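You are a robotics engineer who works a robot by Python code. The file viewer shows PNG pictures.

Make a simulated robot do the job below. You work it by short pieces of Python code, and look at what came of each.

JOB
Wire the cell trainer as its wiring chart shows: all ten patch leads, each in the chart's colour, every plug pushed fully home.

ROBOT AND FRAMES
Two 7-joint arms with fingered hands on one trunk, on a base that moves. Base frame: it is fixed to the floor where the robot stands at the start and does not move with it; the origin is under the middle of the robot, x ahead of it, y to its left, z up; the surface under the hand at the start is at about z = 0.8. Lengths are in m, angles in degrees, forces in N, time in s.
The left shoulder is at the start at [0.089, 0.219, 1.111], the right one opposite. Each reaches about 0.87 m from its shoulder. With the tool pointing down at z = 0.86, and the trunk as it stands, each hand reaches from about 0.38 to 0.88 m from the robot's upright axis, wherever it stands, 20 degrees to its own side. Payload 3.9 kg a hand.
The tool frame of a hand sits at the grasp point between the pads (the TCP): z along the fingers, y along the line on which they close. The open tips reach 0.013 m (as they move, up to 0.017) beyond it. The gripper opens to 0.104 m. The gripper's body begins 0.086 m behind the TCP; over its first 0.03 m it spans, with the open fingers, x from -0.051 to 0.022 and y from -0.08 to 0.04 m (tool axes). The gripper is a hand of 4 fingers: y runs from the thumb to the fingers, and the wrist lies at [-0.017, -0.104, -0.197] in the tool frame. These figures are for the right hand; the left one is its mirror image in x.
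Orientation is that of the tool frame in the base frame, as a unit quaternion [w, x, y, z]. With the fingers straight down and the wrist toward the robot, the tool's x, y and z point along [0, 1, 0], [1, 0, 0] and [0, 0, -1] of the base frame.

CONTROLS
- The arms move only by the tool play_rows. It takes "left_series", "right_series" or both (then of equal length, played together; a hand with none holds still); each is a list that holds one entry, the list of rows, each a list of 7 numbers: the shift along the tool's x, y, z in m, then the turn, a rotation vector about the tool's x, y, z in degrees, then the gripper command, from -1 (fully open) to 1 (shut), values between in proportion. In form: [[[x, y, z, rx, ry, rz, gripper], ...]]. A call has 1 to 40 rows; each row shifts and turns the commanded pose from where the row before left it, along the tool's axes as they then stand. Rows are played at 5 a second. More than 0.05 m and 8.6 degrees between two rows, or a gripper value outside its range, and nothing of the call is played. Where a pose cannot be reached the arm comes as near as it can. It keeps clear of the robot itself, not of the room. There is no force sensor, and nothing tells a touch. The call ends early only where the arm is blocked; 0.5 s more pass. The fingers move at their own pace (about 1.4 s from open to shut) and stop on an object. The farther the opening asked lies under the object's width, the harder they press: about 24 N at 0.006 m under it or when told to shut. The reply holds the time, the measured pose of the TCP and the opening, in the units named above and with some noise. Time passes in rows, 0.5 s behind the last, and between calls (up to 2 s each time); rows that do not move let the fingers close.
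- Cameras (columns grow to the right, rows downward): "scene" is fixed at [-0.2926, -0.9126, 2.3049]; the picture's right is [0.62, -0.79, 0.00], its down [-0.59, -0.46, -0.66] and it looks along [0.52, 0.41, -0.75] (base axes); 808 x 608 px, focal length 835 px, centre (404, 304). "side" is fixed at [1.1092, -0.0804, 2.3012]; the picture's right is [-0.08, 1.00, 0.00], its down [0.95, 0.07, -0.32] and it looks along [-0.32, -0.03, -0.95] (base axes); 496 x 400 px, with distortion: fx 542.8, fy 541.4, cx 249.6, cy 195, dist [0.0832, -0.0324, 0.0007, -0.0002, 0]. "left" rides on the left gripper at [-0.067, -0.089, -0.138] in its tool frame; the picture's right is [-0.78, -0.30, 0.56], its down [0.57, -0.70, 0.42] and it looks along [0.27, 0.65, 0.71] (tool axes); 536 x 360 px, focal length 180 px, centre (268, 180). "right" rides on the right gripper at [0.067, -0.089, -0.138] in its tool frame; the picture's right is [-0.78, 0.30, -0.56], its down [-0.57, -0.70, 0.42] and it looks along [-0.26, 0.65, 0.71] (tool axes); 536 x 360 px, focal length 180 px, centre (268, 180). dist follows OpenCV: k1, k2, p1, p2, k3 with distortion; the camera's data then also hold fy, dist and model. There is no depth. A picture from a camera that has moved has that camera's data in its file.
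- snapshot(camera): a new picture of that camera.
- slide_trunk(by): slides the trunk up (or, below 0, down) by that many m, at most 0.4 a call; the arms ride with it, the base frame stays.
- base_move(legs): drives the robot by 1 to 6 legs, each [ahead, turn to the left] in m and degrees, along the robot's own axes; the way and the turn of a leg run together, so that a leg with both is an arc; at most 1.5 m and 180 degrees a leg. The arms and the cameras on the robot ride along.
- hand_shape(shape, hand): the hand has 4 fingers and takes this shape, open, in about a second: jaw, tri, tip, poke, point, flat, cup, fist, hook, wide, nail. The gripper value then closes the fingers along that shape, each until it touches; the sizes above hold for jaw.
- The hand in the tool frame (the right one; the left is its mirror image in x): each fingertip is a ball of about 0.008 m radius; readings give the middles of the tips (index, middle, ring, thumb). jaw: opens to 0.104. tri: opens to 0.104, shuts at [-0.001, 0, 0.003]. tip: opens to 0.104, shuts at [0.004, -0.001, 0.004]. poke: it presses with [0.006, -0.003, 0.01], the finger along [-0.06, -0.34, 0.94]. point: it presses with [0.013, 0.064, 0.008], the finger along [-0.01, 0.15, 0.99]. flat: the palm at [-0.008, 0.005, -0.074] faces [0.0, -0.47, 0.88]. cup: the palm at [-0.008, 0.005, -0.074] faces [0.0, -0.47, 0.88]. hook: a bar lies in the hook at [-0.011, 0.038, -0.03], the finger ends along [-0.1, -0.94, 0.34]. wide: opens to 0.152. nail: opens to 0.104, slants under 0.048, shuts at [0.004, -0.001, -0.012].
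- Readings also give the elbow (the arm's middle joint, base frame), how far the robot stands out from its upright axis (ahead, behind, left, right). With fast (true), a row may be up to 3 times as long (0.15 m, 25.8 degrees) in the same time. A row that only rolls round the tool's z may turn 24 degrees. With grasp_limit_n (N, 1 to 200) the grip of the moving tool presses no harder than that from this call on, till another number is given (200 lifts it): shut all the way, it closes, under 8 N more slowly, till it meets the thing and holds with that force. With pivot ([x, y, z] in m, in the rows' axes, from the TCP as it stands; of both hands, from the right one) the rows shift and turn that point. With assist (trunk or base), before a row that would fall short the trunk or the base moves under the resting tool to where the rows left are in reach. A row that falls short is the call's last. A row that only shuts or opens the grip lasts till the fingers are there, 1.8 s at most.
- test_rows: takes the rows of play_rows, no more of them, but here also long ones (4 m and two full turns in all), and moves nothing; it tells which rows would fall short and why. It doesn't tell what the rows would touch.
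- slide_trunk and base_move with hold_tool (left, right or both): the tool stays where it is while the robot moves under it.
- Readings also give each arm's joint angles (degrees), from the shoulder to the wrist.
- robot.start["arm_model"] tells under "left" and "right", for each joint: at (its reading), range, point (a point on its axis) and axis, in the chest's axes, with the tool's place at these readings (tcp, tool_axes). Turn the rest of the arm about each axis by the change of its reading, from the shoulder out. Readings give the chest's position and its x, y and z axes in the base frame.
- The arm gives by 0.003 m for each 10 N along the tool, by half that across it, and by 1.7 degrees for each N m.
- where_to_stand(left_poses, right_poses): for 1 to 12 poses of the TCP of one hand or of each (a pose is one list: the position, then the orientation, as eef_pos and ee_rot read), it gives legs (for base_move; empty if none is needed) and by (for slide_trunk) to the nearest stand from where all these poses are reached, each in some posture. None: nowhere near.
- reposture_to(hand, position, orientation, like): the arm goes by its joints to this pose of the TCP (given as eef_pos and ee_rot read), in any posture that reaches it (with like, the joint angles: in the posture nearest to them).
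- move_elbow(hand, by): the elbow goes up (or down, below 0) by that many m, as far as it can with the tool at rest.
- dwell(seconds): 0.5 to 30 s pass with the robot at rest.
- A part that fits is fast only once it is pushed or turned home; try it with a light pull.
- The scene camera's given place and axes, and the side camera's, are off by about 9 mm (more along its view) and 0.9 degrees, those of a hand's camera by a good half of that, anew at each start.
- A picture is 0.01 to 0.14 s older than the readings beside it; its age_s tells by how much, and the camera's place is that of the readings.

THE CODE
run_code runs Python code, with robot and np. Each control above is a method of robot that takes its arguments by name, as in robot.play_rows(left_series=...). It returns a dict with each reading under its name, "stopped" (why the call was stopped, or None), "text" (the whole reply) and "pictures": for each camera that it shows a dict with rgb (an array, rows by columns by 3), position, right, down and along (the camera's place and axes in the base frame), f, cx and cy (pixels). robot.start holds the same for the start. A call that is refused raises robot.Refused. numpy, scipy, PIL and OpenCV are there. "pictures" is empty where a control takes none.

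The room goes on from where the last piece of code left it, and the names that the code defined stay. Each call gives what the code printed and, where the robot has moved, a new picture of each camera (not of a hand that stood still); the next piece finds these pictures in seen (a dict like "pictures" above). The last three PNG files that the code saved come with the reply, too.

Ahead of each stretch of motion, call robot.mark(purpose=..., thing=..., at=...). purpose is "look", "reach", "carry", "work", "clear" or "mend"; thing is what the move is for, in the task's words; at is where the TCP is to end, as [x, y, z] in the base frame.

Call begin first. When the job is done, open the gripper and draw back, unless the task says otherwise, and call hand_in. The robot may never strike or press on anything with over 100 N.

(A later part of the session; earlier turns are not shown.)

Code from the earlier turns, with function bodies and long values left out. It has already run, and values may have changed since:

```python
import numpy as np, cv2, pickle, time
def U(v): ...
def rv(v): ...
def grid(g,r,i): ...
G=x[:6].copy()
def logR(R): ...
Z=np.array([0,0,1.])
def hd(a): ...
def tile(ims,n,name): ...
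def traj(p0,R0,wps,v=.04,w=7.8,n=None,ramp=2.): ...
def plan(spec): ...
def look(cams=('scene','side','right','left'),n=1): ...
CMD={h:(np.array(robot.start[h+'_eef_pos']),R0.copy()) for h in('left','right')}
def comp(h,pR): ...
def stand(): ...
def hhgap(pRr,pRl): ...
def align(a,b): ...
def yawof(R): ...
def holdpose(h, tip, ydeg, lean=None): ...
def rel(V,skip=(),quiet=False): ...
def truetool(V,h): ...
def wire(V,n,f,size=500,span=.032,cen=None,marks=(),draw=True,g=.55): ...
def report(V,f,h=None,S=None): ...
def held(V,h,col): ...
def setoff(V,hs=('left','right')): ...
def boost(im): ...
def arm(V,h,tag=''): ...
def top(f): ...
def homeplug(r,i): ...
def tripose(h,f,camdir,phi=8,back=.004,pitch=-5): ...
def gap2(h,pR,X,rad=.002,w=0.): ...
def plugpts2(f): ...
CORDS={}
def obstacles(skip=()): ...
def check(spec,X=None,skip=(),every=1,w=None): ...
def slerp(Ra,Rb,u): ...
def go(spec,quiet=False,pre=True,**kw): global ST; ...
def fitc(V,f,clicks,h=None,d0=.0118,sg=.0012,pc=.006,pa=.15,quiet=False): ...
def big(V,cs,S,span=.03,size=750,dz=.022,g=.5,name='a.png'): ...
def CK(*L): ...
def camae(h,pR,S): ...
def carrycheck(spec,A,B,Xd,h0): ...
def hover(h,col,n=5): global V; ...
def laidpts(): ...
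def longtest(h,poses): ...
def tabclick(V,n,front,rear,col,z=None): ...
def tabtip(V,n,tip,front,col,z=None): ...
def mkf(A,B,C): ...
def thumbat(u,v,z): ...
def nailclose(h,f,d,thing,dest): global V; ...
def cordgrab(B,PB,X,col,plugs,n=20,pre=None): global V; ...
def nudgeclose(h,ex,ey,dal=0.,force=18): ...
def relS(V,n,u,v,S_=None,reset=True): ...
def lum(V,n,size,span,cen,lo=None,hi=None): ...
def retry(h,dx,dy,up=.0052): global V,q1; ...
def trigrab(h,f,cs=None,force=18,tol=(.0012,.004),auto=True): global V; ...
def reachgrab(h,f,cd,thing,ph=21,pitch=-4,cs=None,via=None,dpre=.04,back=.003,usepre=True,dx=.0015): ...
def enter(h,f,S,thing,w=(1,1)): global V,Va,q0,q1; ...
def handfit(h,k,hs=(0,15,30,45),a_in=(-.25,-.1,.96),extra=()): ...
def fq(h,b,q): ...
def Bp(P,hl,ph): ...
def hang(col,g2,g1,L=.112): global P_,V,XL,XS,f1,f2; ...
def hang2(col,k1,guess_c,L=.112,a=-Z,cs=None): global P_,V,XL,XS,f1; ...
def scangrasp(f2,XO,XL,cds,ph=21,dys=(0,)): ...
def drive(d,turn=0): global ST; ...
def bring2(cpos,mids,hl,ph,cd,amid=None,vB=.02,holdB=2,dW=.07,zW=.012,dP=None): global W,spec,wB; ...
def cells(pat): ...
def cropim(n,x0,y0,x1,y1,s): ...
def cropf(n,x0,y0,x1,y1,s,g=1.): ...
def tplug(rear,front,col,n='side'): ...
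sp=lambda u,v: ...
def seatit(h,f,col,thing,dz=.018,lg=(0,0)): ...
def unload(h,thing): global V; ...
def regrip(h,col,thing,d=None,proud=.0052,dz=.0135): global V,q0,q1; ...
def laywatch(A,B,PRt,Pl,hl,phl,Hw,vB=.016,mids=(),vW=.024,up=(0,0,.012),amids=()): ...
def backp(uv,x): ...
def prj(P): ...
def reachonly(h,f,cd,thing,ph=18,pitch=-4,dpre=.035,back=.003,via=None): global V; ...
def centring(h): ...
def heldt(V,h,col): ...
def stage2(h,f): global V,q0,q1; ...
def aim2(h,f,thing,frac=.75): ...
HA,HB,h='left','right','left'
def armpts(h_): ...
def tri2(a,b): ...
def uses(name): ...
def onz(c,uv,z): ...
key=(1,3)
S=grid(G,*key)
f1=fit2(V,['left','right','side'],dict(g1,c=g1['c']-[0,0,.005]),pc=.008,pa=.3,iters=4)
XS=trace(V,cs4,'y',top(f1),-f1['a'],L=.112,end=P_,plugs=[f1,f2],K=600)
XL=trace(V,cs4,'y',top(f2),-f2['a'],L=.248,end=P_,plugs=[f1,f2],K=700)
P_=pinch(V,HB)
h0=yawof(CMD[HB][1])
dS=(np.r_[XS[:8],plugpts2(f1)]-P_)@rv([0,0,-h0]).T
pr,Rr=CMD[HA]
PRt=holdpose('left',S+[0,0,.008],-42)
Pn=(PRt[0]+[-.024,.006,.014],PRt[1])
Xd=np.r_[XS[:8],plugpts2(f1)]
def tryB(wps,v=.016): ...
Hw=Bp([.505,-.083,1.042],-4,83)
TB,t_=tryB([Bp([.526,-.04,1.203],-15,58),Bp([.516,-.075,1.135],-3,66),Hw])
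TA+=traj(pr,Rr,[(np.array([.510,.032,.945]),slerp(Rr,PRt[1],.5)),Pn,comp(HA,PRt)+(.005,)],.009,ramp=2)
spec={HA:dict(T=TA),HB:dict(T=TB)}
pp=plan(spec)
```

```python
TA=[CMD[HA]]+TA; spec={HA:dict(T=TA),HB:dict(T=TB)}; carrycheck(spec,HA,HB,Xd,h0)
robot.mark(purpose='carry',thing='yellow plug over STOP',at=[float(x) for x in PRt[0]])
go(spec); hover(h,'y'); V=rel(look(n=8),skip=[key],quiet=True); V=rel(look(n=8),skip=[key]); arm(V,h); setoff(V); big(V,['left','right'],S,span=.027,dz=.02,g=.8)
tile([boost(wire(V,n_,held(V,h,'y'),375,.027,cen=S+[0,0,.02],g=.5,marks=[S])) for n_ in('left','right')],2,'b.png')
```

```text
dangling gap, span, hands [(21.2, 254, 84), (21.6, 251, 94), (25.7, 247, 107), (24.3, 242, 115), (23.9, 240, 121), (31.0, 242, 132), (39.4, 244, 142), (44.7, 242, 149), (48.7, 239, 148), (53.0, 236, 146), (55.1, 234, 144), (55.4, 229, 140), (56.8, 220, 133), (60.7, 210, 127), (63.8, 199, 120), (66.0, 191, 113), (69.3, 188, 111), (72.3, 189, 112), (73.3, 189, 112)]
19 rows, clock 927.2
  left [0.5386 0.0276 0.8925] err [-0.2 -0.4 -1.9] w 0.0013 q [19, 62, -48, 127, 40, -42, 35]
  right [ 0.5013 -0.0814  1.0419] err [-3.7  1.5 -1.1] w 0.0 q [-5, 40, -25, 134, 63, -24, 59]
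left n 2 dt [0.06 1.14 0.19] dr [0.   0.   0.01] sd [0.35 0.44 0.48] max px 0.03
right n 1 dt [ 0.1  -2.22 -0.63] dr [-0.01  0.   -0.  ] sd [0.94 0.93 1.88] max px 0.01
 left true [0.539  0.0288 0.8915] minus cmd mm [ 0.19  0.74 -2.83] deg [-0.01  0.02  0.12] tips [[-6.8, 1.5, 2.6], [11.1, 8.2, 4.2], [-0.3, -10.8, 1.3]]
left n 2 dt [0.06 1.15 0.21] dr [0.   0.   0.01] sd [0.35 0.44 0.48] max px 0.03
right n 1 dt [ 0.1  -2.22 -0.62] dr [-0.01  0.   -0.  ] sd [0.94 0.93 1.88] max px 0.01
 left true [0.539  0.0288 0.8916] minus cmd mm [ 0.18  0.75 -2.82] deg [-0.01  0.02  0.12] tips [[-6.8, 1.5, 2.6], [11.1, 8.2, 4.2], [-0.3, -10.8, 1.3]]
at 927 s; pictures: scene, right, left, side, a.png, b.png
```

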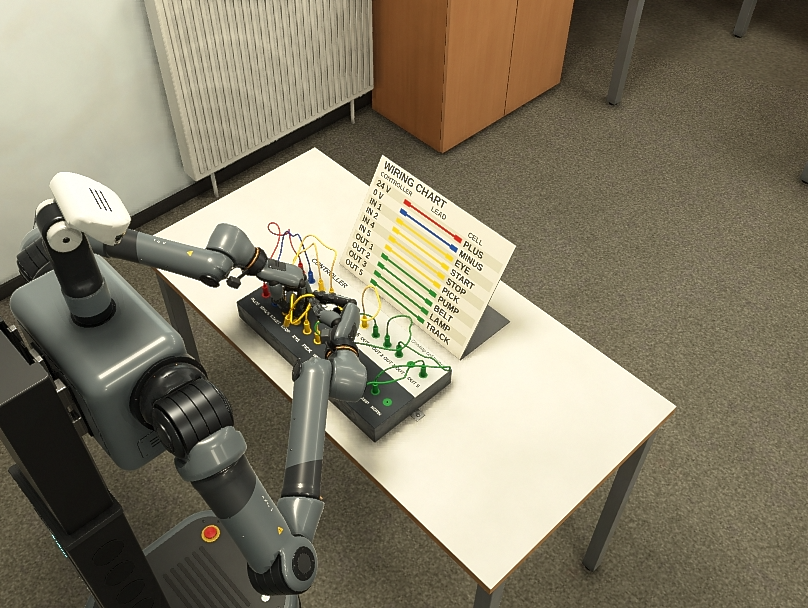

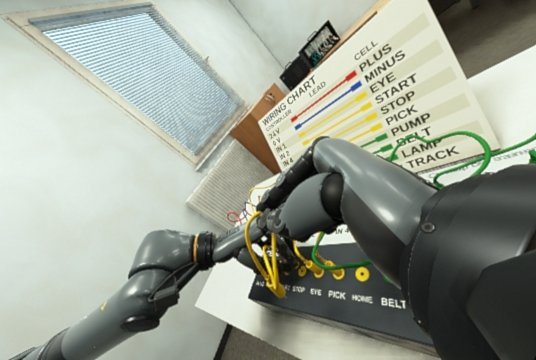

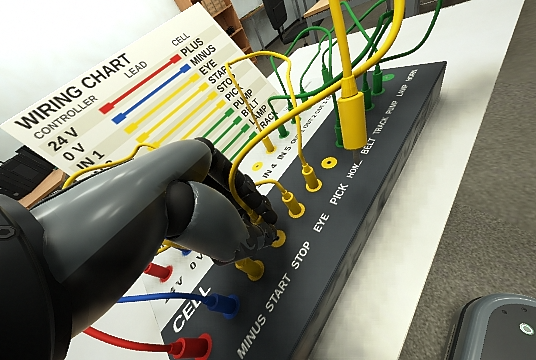

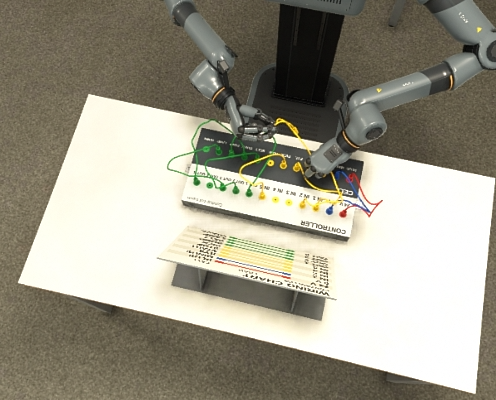

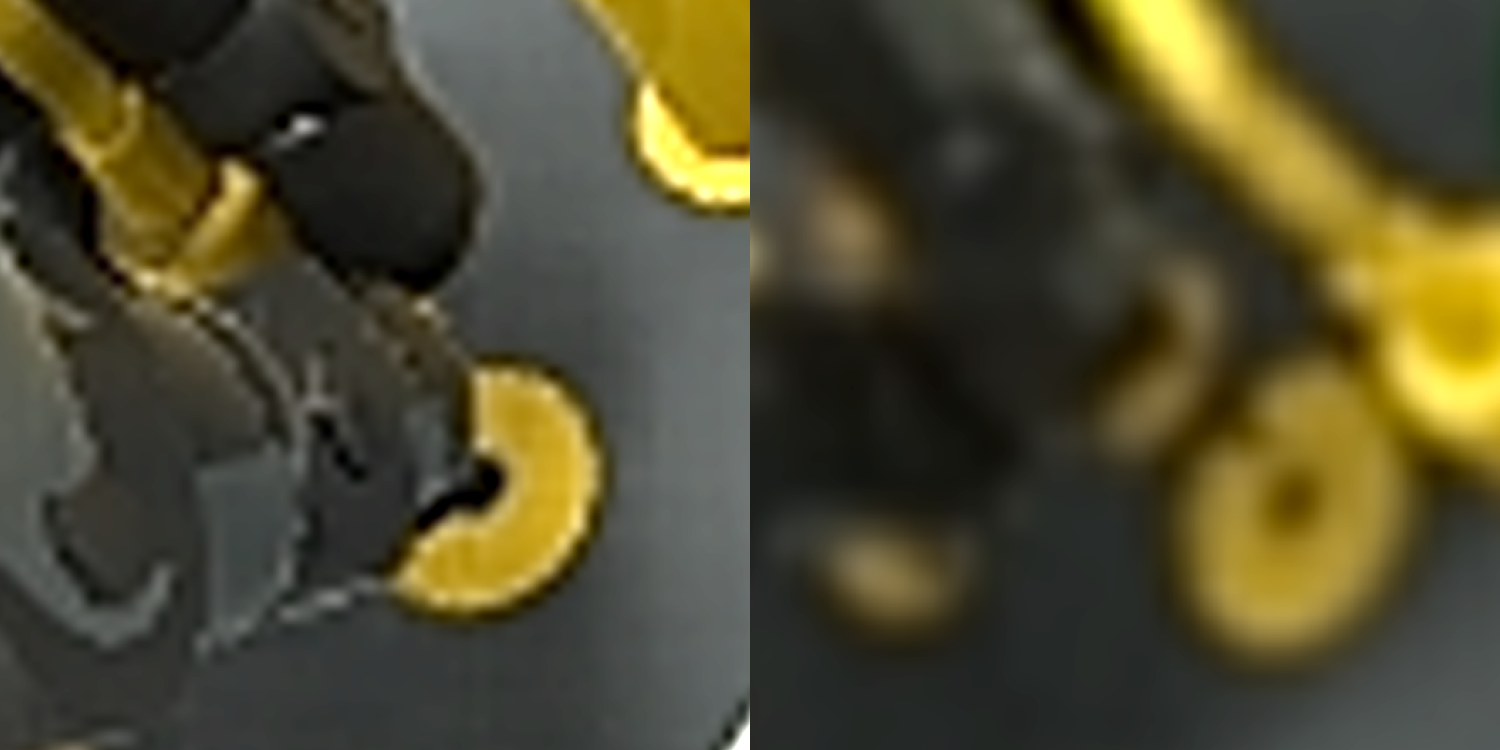

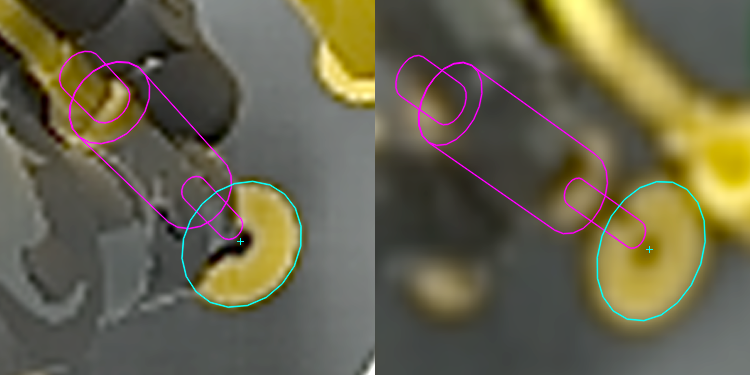

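```python
relS(V,'right',1292,503,reset=False)
ck=CK(('left','ring',130,270,.6),('left','ring',180,270,.5),('left','ring',222,222,.4),('left','ring',238,178,.4),('left','top',100,125,.6),('left','edge',428,308,.7),('left','edge',112,255,.8),
      ('right','fring',1125,442,.6),('right','fring',1188,378,.6),('right','fring',1205,288,.6),('right','ring',850,228,.9),('right','axis',1215,415,.7),('right','tip',1250,440,1.))
f=fitc(V,dict(held(V,h,'y'),c=held(V,h,'y')['c']+truetool(V,h)[1]@np.array([.0015,0,0])),ck,h,pc=.004,pa=.2); report(V,f,h,S)
tile([boost(wire(V,n_,f,750,.027,cen=S+[0,0,.02],g=.7,marks=[S])) for n_ in('left','right')],2,'b.png')
```

```text
right turned by deg 0.1
  residuals [('l', 'ring', [0.4]), ('l', 'ring', [0.6]), ('l', 'ring', [-0.0]), ('l', 'ring', [-0.0]), ('l', 'top', [0.4, 0.8]), ('l', 'edge', [-0.1]), ('l', 'edge', [-0.5]), ('r', 'fring', [0.1]), ('r', 'fring', [0.3]), ('r', 'fring', [0.7]), ('r', 'ring', [-0.2]), ('r', 'axis', [0.3]), ('r', 'tip', [0.1, 0.5])]
c [0.5423 0.0295 0.8864] lean(deg x,y) [-2.7 -2.4] sd [0.97 0.81 0.91] rms 0.72
   tip-socket mm [ 0.67 -1.27  6.22]
   in hand c [3.7 1.4 4.7] a [ 0.14  -0.119  0.983] tips along [-3.6 -0.3 -2.5] dist [10.1 10.  13.1]
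at 927 s; pictures: b.png
```

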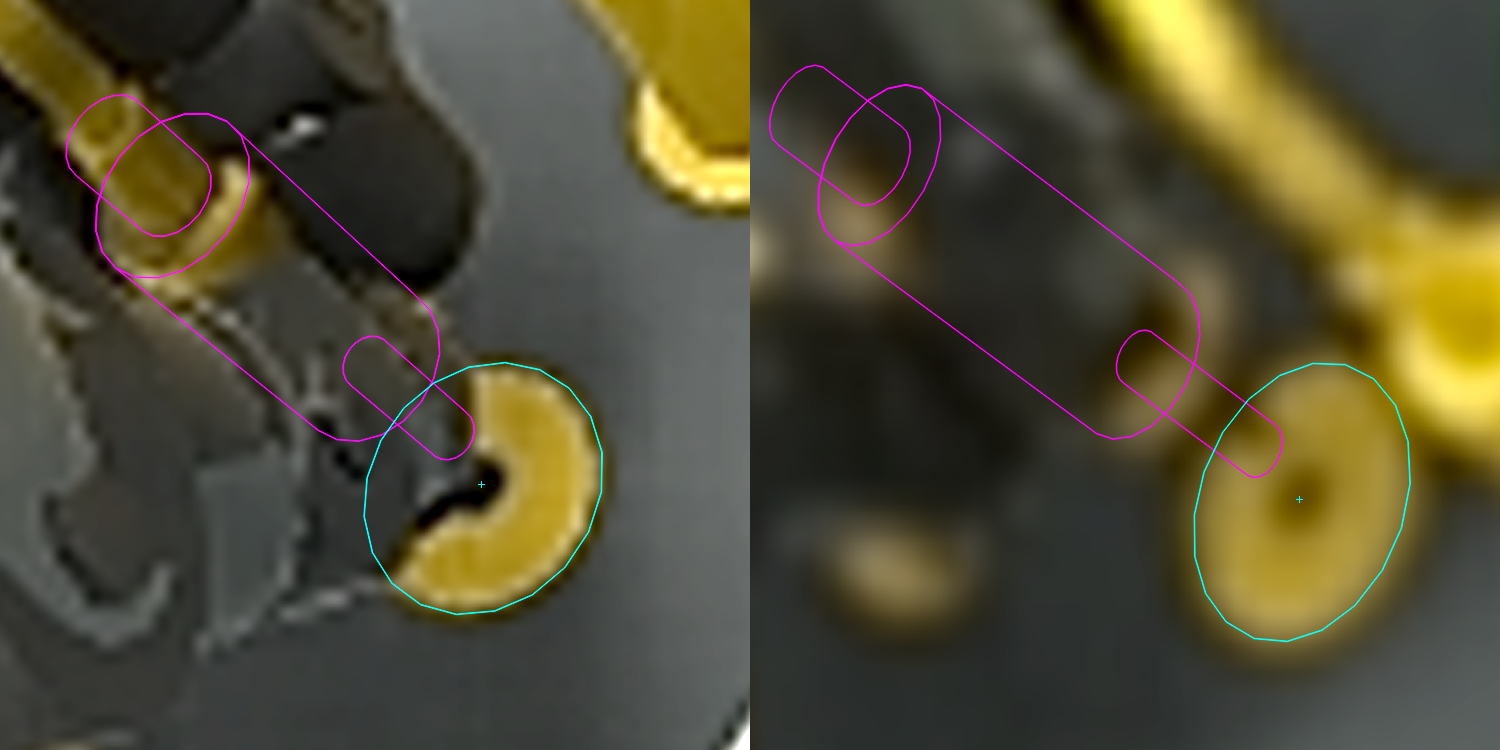

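```python
fb=fitc(V,f,ck,h,sg=.003,pc=.004,pa=.2); report(V,fb,h,S); f=fb
p,R=truetool(V,h); Q=rv(np.degrees(logR(align(f['a'],-Z)))*.7); t1=S+[0,0,.0036]; p1=t1+Q@(p-f['tip']); pc,Rc=CMD[h]
assert f['rms']<.9 and np.linalg.norm((f['tip']-S)[:2])<.004
robot.mark(purpose='work',thing='yellow plug into STOP',at=[float(x) for x in p1-[0,0,.017]])
go({h:dict(wps=[(pc+p1-p,Q@Rc)],v=.003,w=2.,ramp=1)},quiet=True); hover(h,'y',n=8); big(V,['left','right'],S,span=.027,dz=.02,g=.8); g=heldt(V,h,'y'); print(((g['tip']-S)*1e3).round(1),np.degrees(g['a'][:2]).round(1))
```

```text
residuals [('l', 'ring', [0.4]), ('l', 'ring', [0.6]), ('l', 'ring', [0.0]), ('l', 'ring', [-0.0]), ('l', 'top', [0.4, 0.8]), ('l', 'edge', [-0.0]), ('l', 'edge', [-0.4]), ('r', 'fring', [0.2]), ('r', 'fring', [0.1]), ('r', 'fring', [0.5]), ('r', 'ring', [-0.1]), ('r', 'axis', [0.1]), ('r', 'tip', [0.3, 0.4])]
c [0.5428 0.0293 0.8858] lean(deg x,y) [-2.8 -2.3] sd [1.02 0.83 1.08] rms 0.54
   tip-socket mm [ 1.14 -1.34  5.67]
   in hand c [4.1 1.8 5.3] a [ 0.141 -0.121  0.983] tips along [-4.1 -0.8 -3. ] dist [10.4  9.5 13.6]
left n 2 dt [0.   1.02 0.48] dr [0.   0.   0.01] sd [0.36 0.45 0.49] max px 0.03
right n 1 dt [ 0.09 -2.23 -0.63] dr [-0.01  0.   -0.  ] sd [0.95 0.93 1.88] max px 0.01
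 left true [0.5362 0.0294 0.8906] minus cmd mm [-0.41  0.89 -1.6 ] deg [ 0.07 -0.13  0.2 ] tips [[-6.8, 1.5, 2.6], [11.1, 8.2, 4.2], [-0.3, -10.8, 1.3]]
[-0.5  0.2  4.8] [-0.7 -0.6]
at 928 s; pictures: scene, side, b.png, a.png
```

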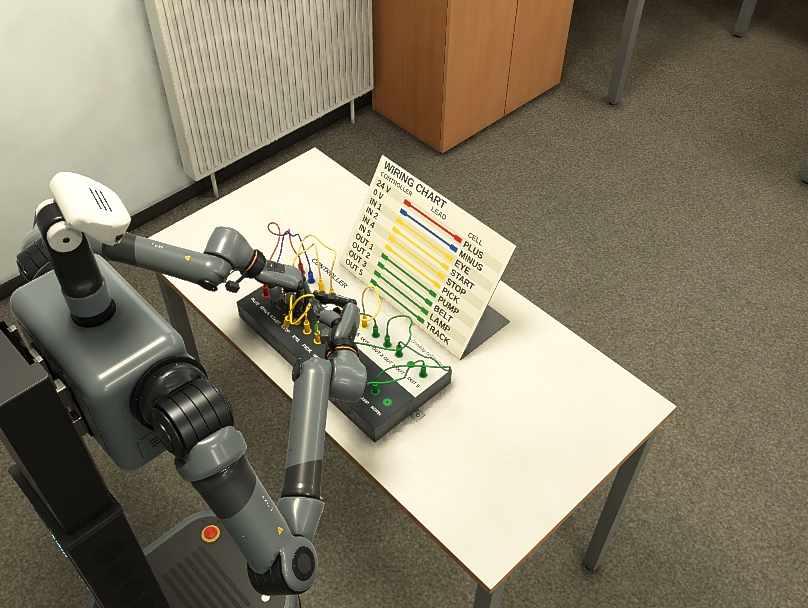

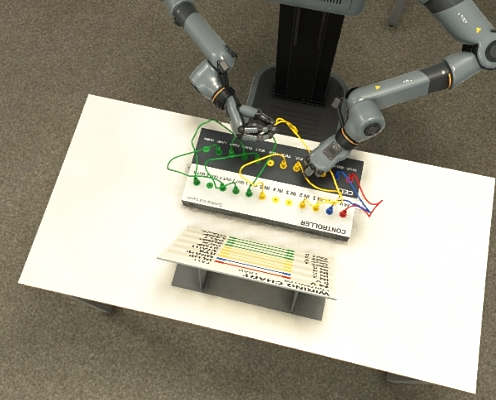

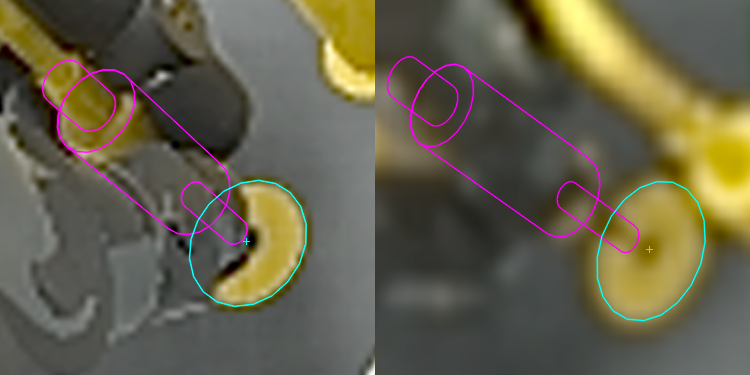

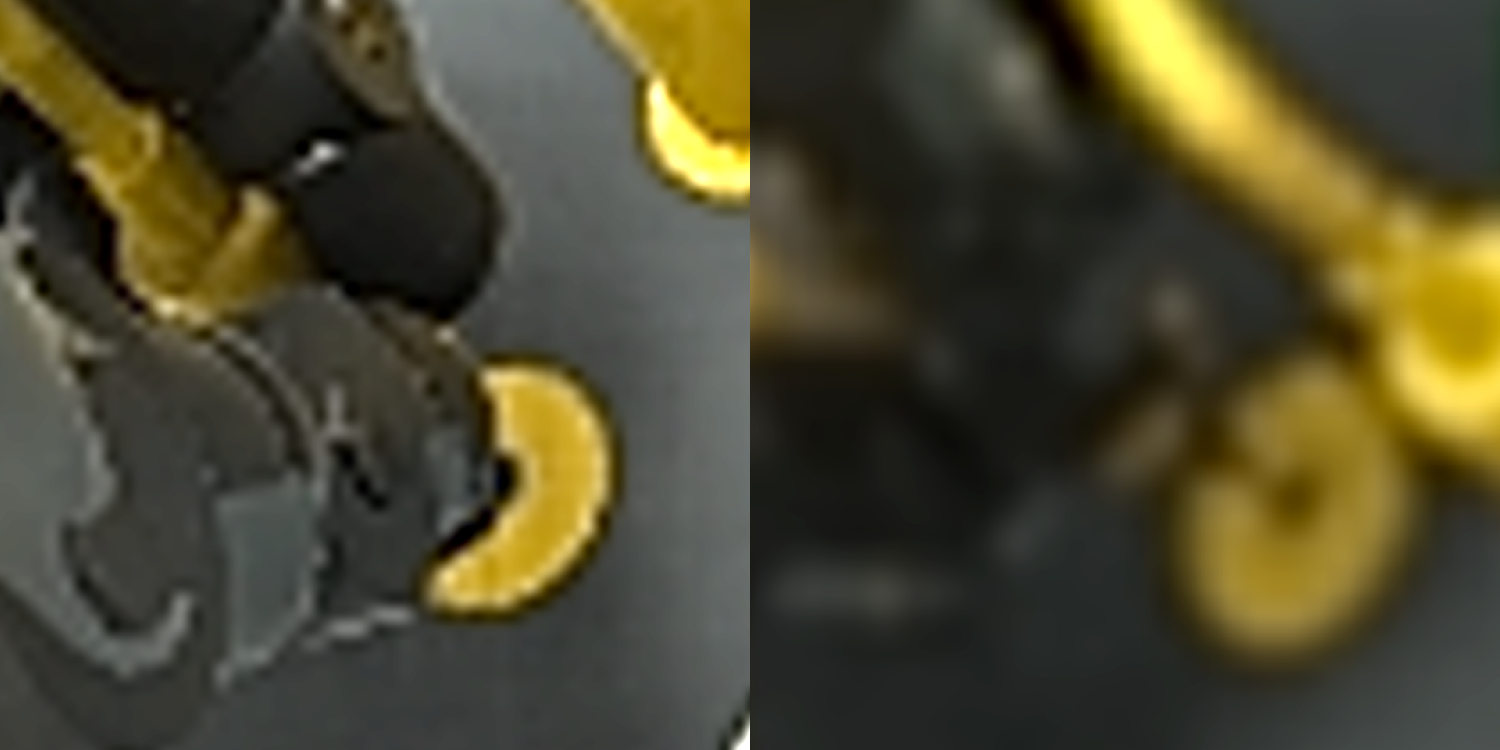

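```python
lg=stage2(h,f)
```

```text
left to go [ 0.5 -0.2 -4.8] lean [-0.7 -0.6]
lag [-0.2 -0.3  0.4] tip-socket [-0.1 -0.4 -3.6] [[-6.8, 1.5, 2.6], [11.1, 8.2, 4.2], [-0.3, -10.8, 1.3]]
at 929 s; pictures: scene, left, side, a.png
```

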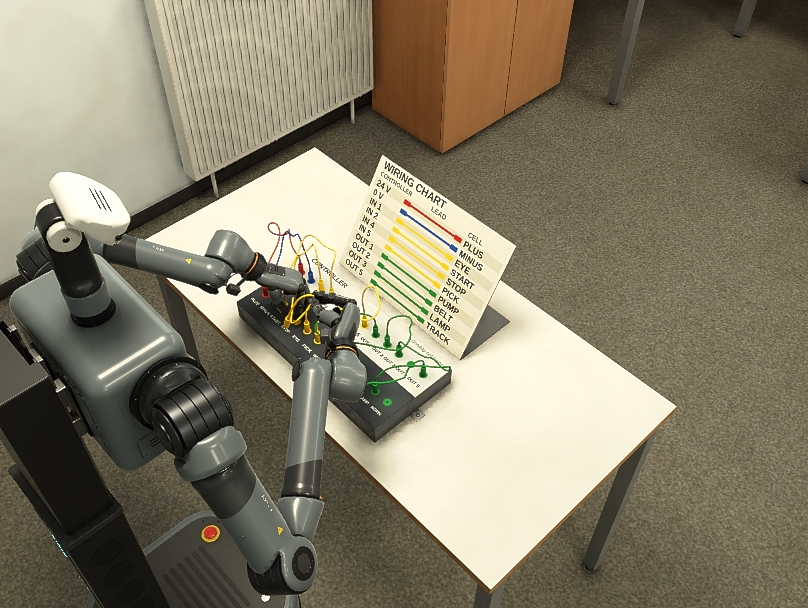

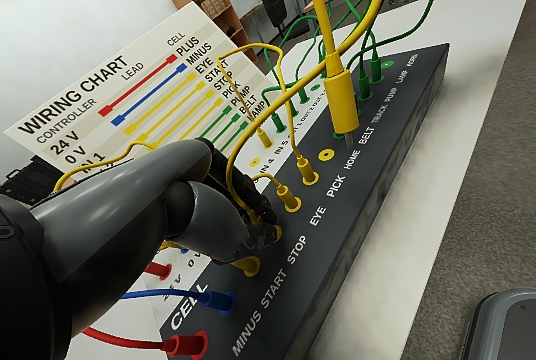

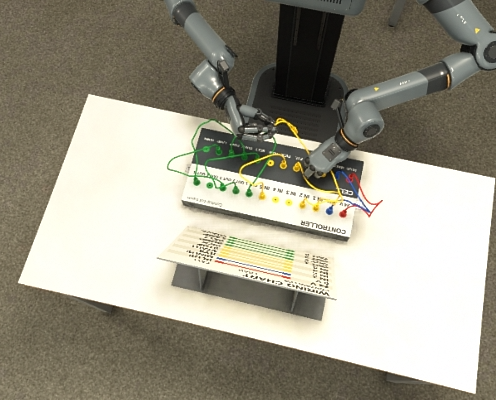

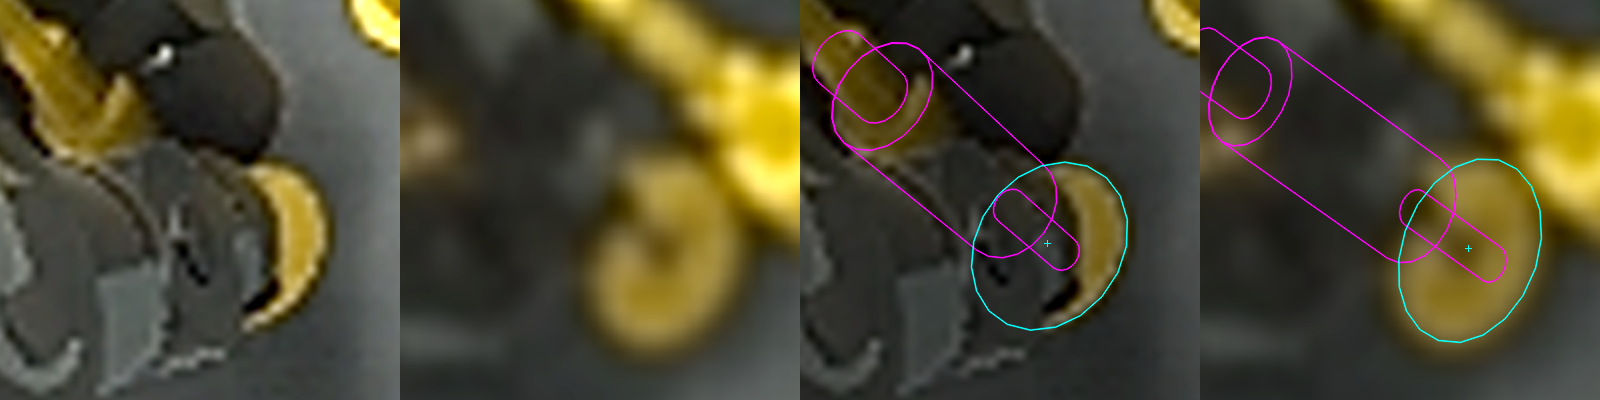

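```python
ok=seatit(h,f,'y','yellow plug in STOP',dz=.0185,lg=lg); print(ok)
```

```text
pressed: moved [  0.3   0.5 -10.8] tcp z 0.8713 true-cmd [-0.3  0.9  6.4] tips [[-7.4, 0.5, 3.5], [10.4, 6.9, 3.8], [0.1, -11.8, 2.7]]
stop - expected mm -0.9
pull: rose [0.3 0.1 0.9] true-cmd-off [ 0.4  0.1 -1.9]
True
at 933 s; pictures: scene, left, side, a.png
```

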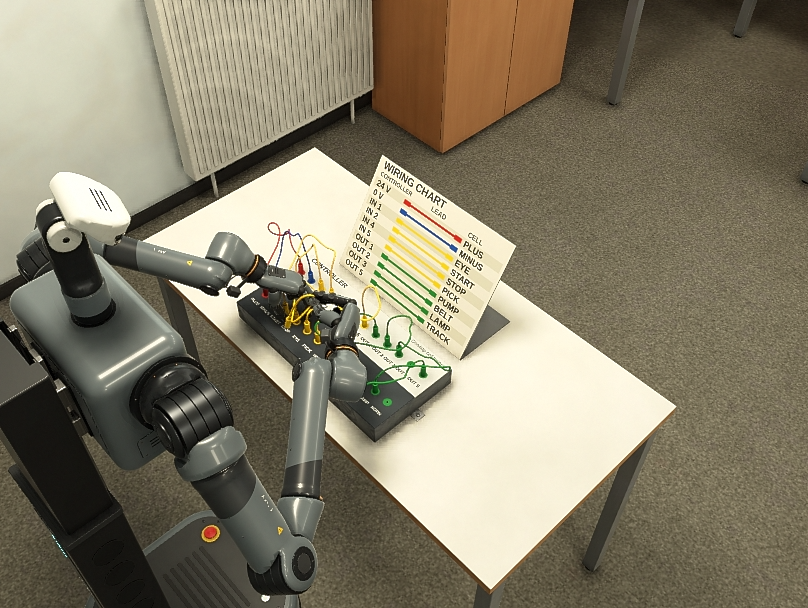

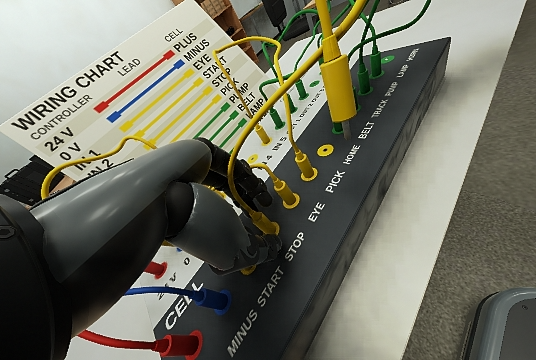

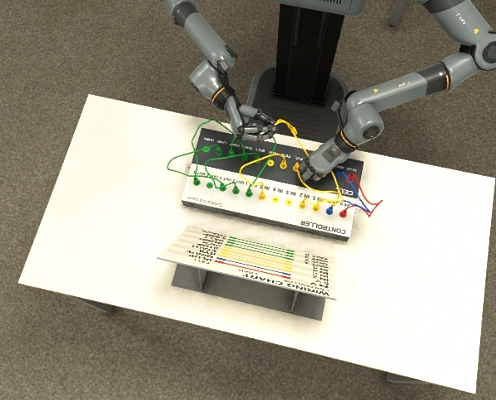

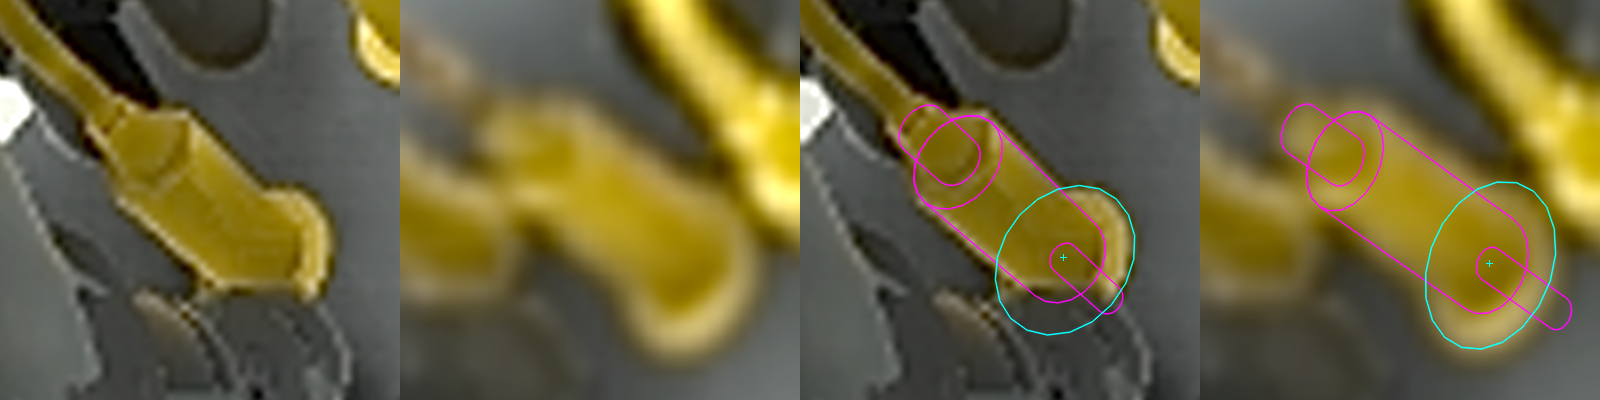

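```python
V=rel(look(n=8),skip=[key],quiet=True); print(V['left'].get('dt'),V['right'].get('dt'))
tile([boost(wire(V,n_,homeplug(*k),450,.024,cen=grid(G,*k)+[0,0,.015],g=.7,marks=[grid(G,*k)])) for n_ in('left','right') for k in((1,3),(1,4),(1,5))],3,'b.png')
k1=(1,3); hang2('y',k1,dict(left=(339,90),right=(280,291),scene=(288,322)),cs=['left','scene','right'])
```

```text
[-0.0008  0.0012  0.0004] [-0.0006 -0.0018 -0.001 ]
[ 0.4672 -0.0263  0.9567] [[1.34, 0.48], [-0.85, -3.24], [-0.12, 0.56]]
c [ 0.4671 -0.0243  0.9579] lean(deg x,y) [-3.8 11.2] sd [0.15 0.35 0.12] rms 0.27
pinch [ 0.5019 -0.08    1.0413]
[[0.54, 0.03, 0.888], [0.54, 0.028, 0.92], [0.528, 0.016, 0.947], [0.509, -0.004, 0.962], [0.494, -0.025, 0.979], [0.48, -0.04, 1.002], [0.475, -0.052, 1.03], [0.491, -0.068, 1.051]]
[[0.469, -0.029, 0.979], [0.473, -0.036, 1.001], [0.478, -0.044, 1.023], [0.481, -0.059, 1.042], [0.491, -0.075, 1.054]]
at 933 s; pictures: b.png, a.png
```

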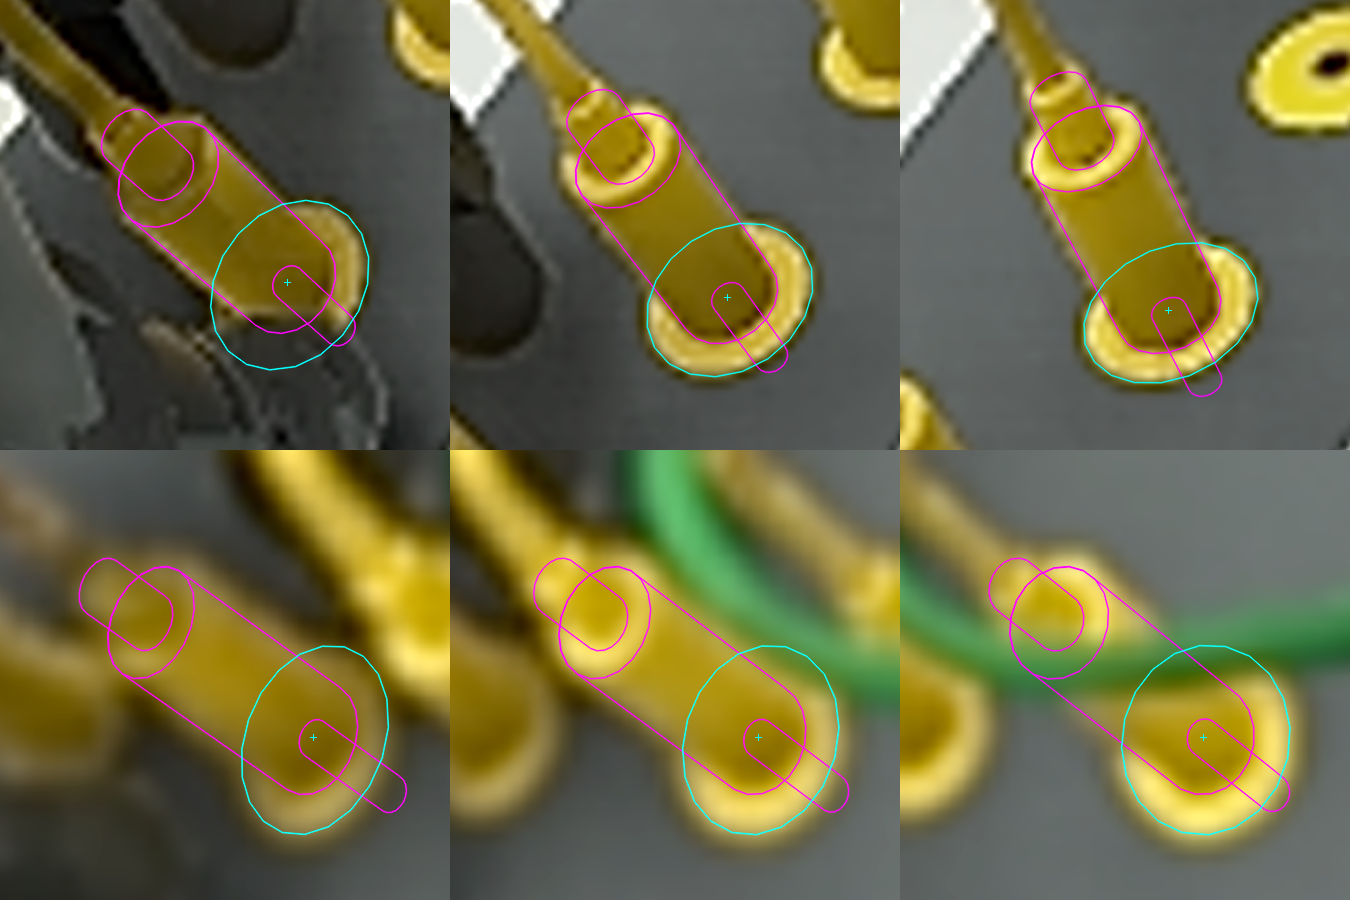

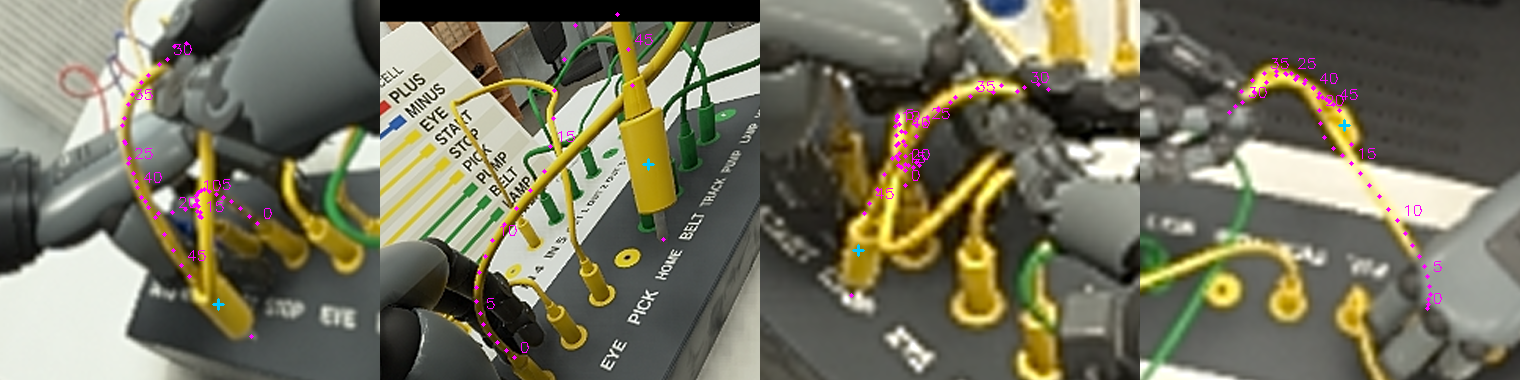

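```python
key=(0,5); S=grid(G,*key); hm=homeplug(*k1); h0=yawof(CMD[HB][1]); print(S,h0,P_-f1['c'])
Xd0=P_+dS@rv([0,0,h0]).T; dfree=np.array([0,-.056,.098])@rv([0,0,8]).T
cpos=np.array([.618,-.036,.950]); hl=-6
Pend=cpos+np.array([.006,-.056,.099]); print(Pend)
wB=[Bp([.506,-.05,1.085],0,74),Bp([.53,-.005,1.112],2,66),Bp([.578,-.025,1.103],0,64),Bp(Pend,hl,66)]
fp=dict(c=cpos,a=-Z,col='y'); PG_=tripose(HA,fp,hd(-120),phi=17,back=.004,pitch=-4); W=(PG_[0]-hd(-120)*.075+Z*.085,PG_[1]); print(W[0])
pl_,Rl=CMD[HA]
wA=[(pl_+[0,0,.03],Rl,.012),(pl_+[.002,.003,.085],slerp(Rl,W[1],.1)),(np.array([.57,.05,1.03]),slerp(Rl,W[1],.6)),W]
TA=traj(*CMD[HA],wA,.026,ramp=2); TB=[CMD[HB]]*8+traj(*CMD[HB],wB,.016,w=6,ramp=3)
spec={HA:dict(T=TA),HB:dict(T=TB)}
check(spec,skip=[k1],every=2)
carrycheck(spec,HA,HB,Xd0,h0)
print('span',[round(float(np.linalg.norm(b[0]-top(hm))),3) for b in TB])
DD=[b[0]+(Xd0-CMD[HB][0])@rv([0,0,yawof(b[1])-h0]).T for b in TB]
print('dangling-laid',[round(float(np.linalg.norm(x[:,None]-laidpts()[None],axis=2).min()),3) for x in DD])
print('dangling-long',[round(float(np.linalg.norm(x[:,None]-np.linspace(top(hm)+[0,0,.02],b[0]-[0,0,.03],30)[None],axis=2).min()),3) for x,b in zip(DD,TB)],DD[-1][-3:].round(3))
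print('own',[gap2('left',q,XL[:16],.002,.026)[0] for q in TA])
```

```text
[ 0.6327 -0.0614  0.8531] -6.273554167049716 [ 0.0347 -0.0557  0.0834]
[ 0.624 -0.092  1.049]
[0.6553 0.0292 1.0428]
 0 hh  119 | l [0.537 0.028 0.878] floor 11.5 chart 204 plugs 6.6 laid (-5.3, (31, 198)) | r [ 0.505 -0.083  1.043] floor 140.2 chart 280 plugs 111.7 laid (40.1, (35, 292))
 2 hh  106 | l [0.537 0.028 0.899] floor 32.0 chart 214 plugs 10.9 laid (-5.0, (10, 192)) | r [ 0.505 -0.083  1.043] floor 140.2 chart 280 plugs 111.7 laid (40.1, (35, 292))
 4 hh   87 | l [0.538 0.03  0.945] floor 78.4 chart 236 plugs 50.3 laid (15.5, (18, 194)) | r [ 0.505 -0.083  1.043] floor 140.2 chart 280 plugs 111.7 laid (40.1, (35, 292))
 6 hh   93 | l [0.549 0.041 1.   ] floor 133.4 chart 256 plugs 97.6 laid (39.2, (31, 340)) | r [ 0.505 -0.083  1.043] floor 140.2 chart 280 plugs 111.7 laid (40.1, (35, 292))
 8 hh  115 | l [0.577 0.05  1.033] floor 166.6 chart 249 plugs 129.7 laid (49.7, (18, 340)) | r [ 0.505 -0.081  1.046] floor 144.1 chart 282 plugs 114.6 laid (43.0, (35, 292))
10 hh  127 | l [0.624 0.04  1.042] floor 175.7 chart 210 plugs 138.7 laid (54.6, (0, 341)) | r [ 0.505 -0.069  1.065] floor 173.6 chart 293 plugs 136.9 laid (65.3, (29, 299))
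12 hh  120 | l [0.655 0.029 1.043] floor 176.7 chart 182 plugs 140.9 laid (53.3, (18, 359)) | r [ 0.506 -0.047  1.088] floor 200.2 chart 307 plugs 166.0 laid (92.0, (29, 300))
14 hh   82 | l [0.655 0.029 1.043] floor 176.7 chart 182 plugs 140.9 laid (53.3, (18, 359)) | r [ 0.518 -0.016  1.107] floor 222.9 chart 312 plugs 186.1 laid (121.5, (29, 301))
16 hh   71 | l [0.655 0.029 1.043] floor 176.7 chart 182 plugs 140.9 laid (53.3, (18, 359)) | r [ 0.538 -0.006  1.112] floor 230.5 chart 300 plugs 195.7 laid (130.9, (34, 403))
18 hh   62 | l [0.655 0.029 1.043] floor 176.7 chart 182 plugs 140.9 laid (53.3, (18, 359)) | r [ 0.571 -0.02   1.106] floor 225.2 chart 268 plugs 193.1 laid (109.0, (34, 403))
20 hh   70 | l [0.655 0.029 1.043] floor 176.7 chart 182 plugs 140.9 laid (53.3, (18, 359)) | r [ 0.593 -0.037  1.096] floor 215.0 chart 243 plugs 178.5 laid (88.8, (32, 404))
22 hh   69 | l [0.655 0.029 1.043] floor 176.7 chart 182 plugs 140.9 laid (53.3, (18, 359)) | r [ 0.61  -0.059  1.079] floor 197.5 chart 218 plugs 160.1 laid (61.9, (31, 404))
24 hh   82 | l [0.655 0.029 1.043] floor 176.7 chart 182 plugs 140.9 laid (53.3, (18, 359)) | r [ 0.622 -0.082  1.058] floor 176.4 chart 196 plugs 140.4 laid (34.1, (31, 404))
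26 hh   90 | l [0.655 0.029 1.043] floor 176.7 chart 182 plugs 140.9 laid (53.3, (18, 359)) | r [ 0.624 -0.092  1.05 ] floor 167.8 chart 189 plugs 131.8 laid (24.0, (31, 403))
27 rows: every row is in reach
dangling gap, span, hands [(72.1, 201, 119), (72.4, 196, 115), (72.6, 185, 106), (69.2, 171, 96), (68.8, 153, 87), (73.4, 141, 86), (85.2, 138, 93), (97.8, 144, 107), (109.2, 150, 115), (118.6, 155, 122), (126.1, 163, 127), (132.8, 172, 125), (131.9, 174, 120), (119.3, 167, 101), (103.1, 158, 82), (92.2, 150, 71), (86.8, 141, 71), (72.6, 128, 65), (60.9, 116, 62), (55.9, 110, 65), (54.0, 106, 70), (55.4, 104, 69), (59.5, 105, 69), (64.0, 110, 74), (68.2, 117, 82), (72.7, 123, 88), (74.6, 125, 90)]
span [0.194, 0.194, 0.194, 0.194, 0.194, 0.194, 0.194, 0.194, 0.196, 0.199, 0.205, 0.212, 0.217, 0.221, 0.225, 0.227, 0.227, 0.226, 0.226, 0.225, 0.224, 0.223, 0.221, 0.22, 0.219, 0.219, 0.219]
dangling-laid [0.049, 0.049, 0.049, 0.049, 0.049, 0.049, 0.049, 0.049, 0.05, 0.055, 0.064, 0.075, 0.087, 0.103, 0.113, 0.111, 0.102, 0.091, 0.081, 0.077, 0.073, 0.068, 0.066, 0.066, 0.068, 0.066, 0.065]
dangling-long [0.039, 0.039, 0.039, 0.039, 0.039, 0.039, 0.039, 0.039, 0.039, 0.04, 0.041, 0.042, 0.042, 0.042, 0.042, 0.042, 0.042, 0.042, 0.033, 0.025, 0.018, 0.011, 0.007, 0.006, 0.006, 0.004, 0.004] [[ 0.594 -0.04   0.959]
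 [ 0.594 -0.04   0.951]
 [ 0.594 -0.039  0.944]]
own [5.7, 10.5, 11.0, 10.4, 9.9, 24.3, 50.7, 74.8, 87.3, 98.7, 113.5, 127.9, 132.9]
at 933 s; pictures: scene, side
```

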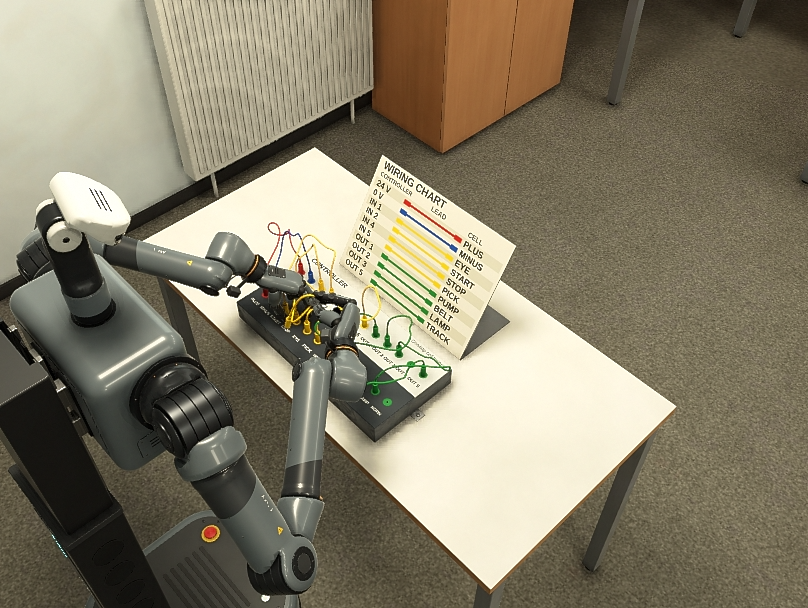

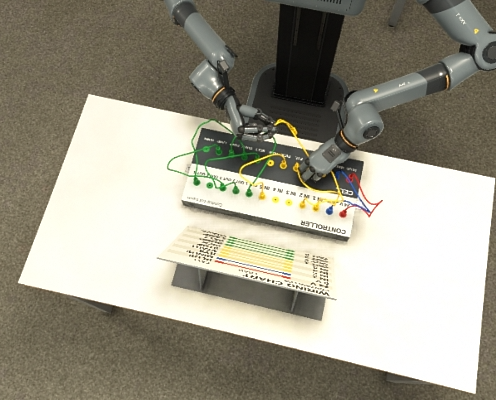

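```python
hl=-30; Pend=np.array([.634,-.097,1.048])
wB=[Bp([.506,-.05,1.085],0,74),Bp([.53,-.005,1.112],-2,66),Bp([.582,-.025,1.102],-14,64),Bp(Pend,hl,64)]
TB=[CMD[HB]]*8+traj(*CMD[HB],wB,.016,w=5.5,ramp=3)
spec={HA:dict(T=TA),HB:dict(T=TB)}
check(spec,skip=[k1],every=4)
carrycheck(spec,HA,HB,Xd0,h0)
print('span',[round(float(np.linalg.norm(b[0]-top(hm))),3) for b in TB])
DD=[b[0]+(Xd0-CMD[HB][0])@rv([0,0,yawof(b[1])-h0]).T for b in TB]
print('dangling-laid',[round(float(np.linalg.norm(x[:,None]-laidpts()[None],axis=2).min()),3) for x in DD])
print('dangling-long',[round(float(np.linalg.norm(x[:,None]-np.linspace(top(hm)+[0,0,.02],b[0]-[0,0,.03],30)[None],axis=2).min()),3) for x,b in zip(DD,TB)],DD[-1][8:].round(3))
cp=DD[-1][8:].mean(0)
for cd in(-110,-120,-130):
    PG_=tripose(HA,dict(c=cp,a=U([0,.15,-1]),col='y'),hd(cd),phi=17,back=.003,pitch=-4); print(cd,[gap2('left',(PG_[0]-hd(cd)*u+Z*u*.14,PG_[1]),laidpts(),.003,.03)[0] for u in(0,.035)],hhgap(wB[-1],PG_))
```

```text
0 hh  119 | l [0.537 0.028 0.878] floor 11.5 chart 204 plugs 6.6 laid (-5.3, (31, 198)) | r [ 0.505 -0.083  1.043] floor 140.2 chart 280 plugs 111.7 laid (40.1, (35, 292))
 4 hh   87 | l [0.538 0.03  0.945] floor 78.4 chart 236 plugs 50.3 laid (15.5, (18, 194)) | r [ 0.505 -0.083  1.043] floor 140.2 chart 280 plugs 111.7 laid (40.1, (35, 292))
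 8 hh  116 | l [0.577 0.05  1.033] floor 166.6 chart 249 plugs 129.7 laid (49.7, (18, 340)) | r [ 0.505 -0.081  1.046] floor 144.0 chart 282 plugs 114.6 laid (42.9, (35, 292))
12 hh  121 | l [0.655 0.029 1.043] floor 176.7 chart 182 plugs 140.9 laid (53.3, (18, 359)) | r [ 0.506 -0.048  1.087] floor 199.3 chart 307 plugs 165.0 laid (91.0, (29, 300))
16 hh   71 | l [0.655 0.029 1.043] floor 176.7 chart 182 plugs 140.9 laid (53.3, (18, 359)) | r [ 0.536 -0.005  1.113] floor 230.6 chart 305 plugs 194.9 laid (132.7, (31, 385))
20 hh   70 | l [0.655 0.029 1.043] floor 176.7 chart 182 plugs 140.9 laid (53.3, (18, 359)) | r [ 0.592 -0.032  1.098] floor 217.6 chart 255 plugs 182.2 laid (95.3, (31, 404))
24 hh   80 | l [0.655 0.029 1.043] floor 176.7 chart 182 plugs 140.9 laid (53.3, (18, 359)) | r [ 0.627 -0.076  1.066] floor 185.0 chart 211 plugs 148.0 laid (42.5, (31, 403))
27 hh   93 | l [0.655 0.029 1.043] floor 176.7 chart 182 plugs 140.9 laid (53.3, (18, 359)) | r [ 0.634 -0.097  1.049] floor 168.3 chart 196 plugs 131.4 laid (22.5, (31, 403))
28 rows: every row is in reach
dangling gap, span, hands [(72.1, 201, 119), (72.4, 196, 115), (72.6, 185, 106), (69.2, 171, 96), (68.8, 153, 87), (73.4, 141, 86), (85.2, 138, 93), (97.8, 144, 107), (109.2, 150, 116), (118.7, 155, 122), (126.3, 163, 128), (133.1, 172, 126), (132.4, 174, 121), (120.5, 168, 103), (104.0, 159, 85), (92.1, 151, 72), (85.2, 143, 71), (69.3, 130, 67), (54.1, 118, 63), (44.8, 109, 65), (41.3, 104, 70), (41.2, 101, 68), (43.8, 101, 68), (45.8, 104, 72), (48.5, 111, 80), (55.8, 120, 87), (62.0, 126, 92), (64.3, 128, 93)]
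span [0.194, 0.194, 0.194, 0.194, 0.194, 0.194, 0.194, 0.194, 0.196, 0.199, 0.205, 0.211, 0.216, 0.22, 0.224, 0.227, 0.227, 0.226, 0.225, 0.225, 0.225, 0.224, 0.224, 0.224, 0.224, 0.224, 0.225, 0.225]
dangling-laid [0.049, 0.049, 0.049, 0.049, 0.049, 0.049, 0.049, 0.049, 0.05, 0.055, 0.063, 0.074, 0.086, 0.102, 0.112, 0.109, 0.099, 0.085, 0.072, 0.063, 0.062, 0.064, 0.067, 0.057, 0.054, 0.055, 0.059, 0.06]
dangling-long [0.039, 0.039, 0.039, 0.039, 0.039, 0.039, 0.039, 0.039, 0.039, 0.04, 0.041, 0.042, 0.042, 0.042, 0.042, 0.042, 0.042, 0.042, 0.035, 0.03, 0.027, 0.026, 0.027, 0.028, 0.028, 0.026, 0.026, 0.026] [[ 0.628 -0.04   0.972]
 [ 0.628 -0.039  0.965]
 [ 0.628 -0.038  0.958]
 [ 0.628 -0.037  0.95 ]
 [ 0.628 -0.036  0.943]]
-110 [27.4, 8.8] (0.027, (5, 23))
-120 [30.8, 13.4] (0.025, (5, 23))
-130 [33.0, 17.7] (0.023, (5, 23))
at 933 s; pictures: scene, side
```

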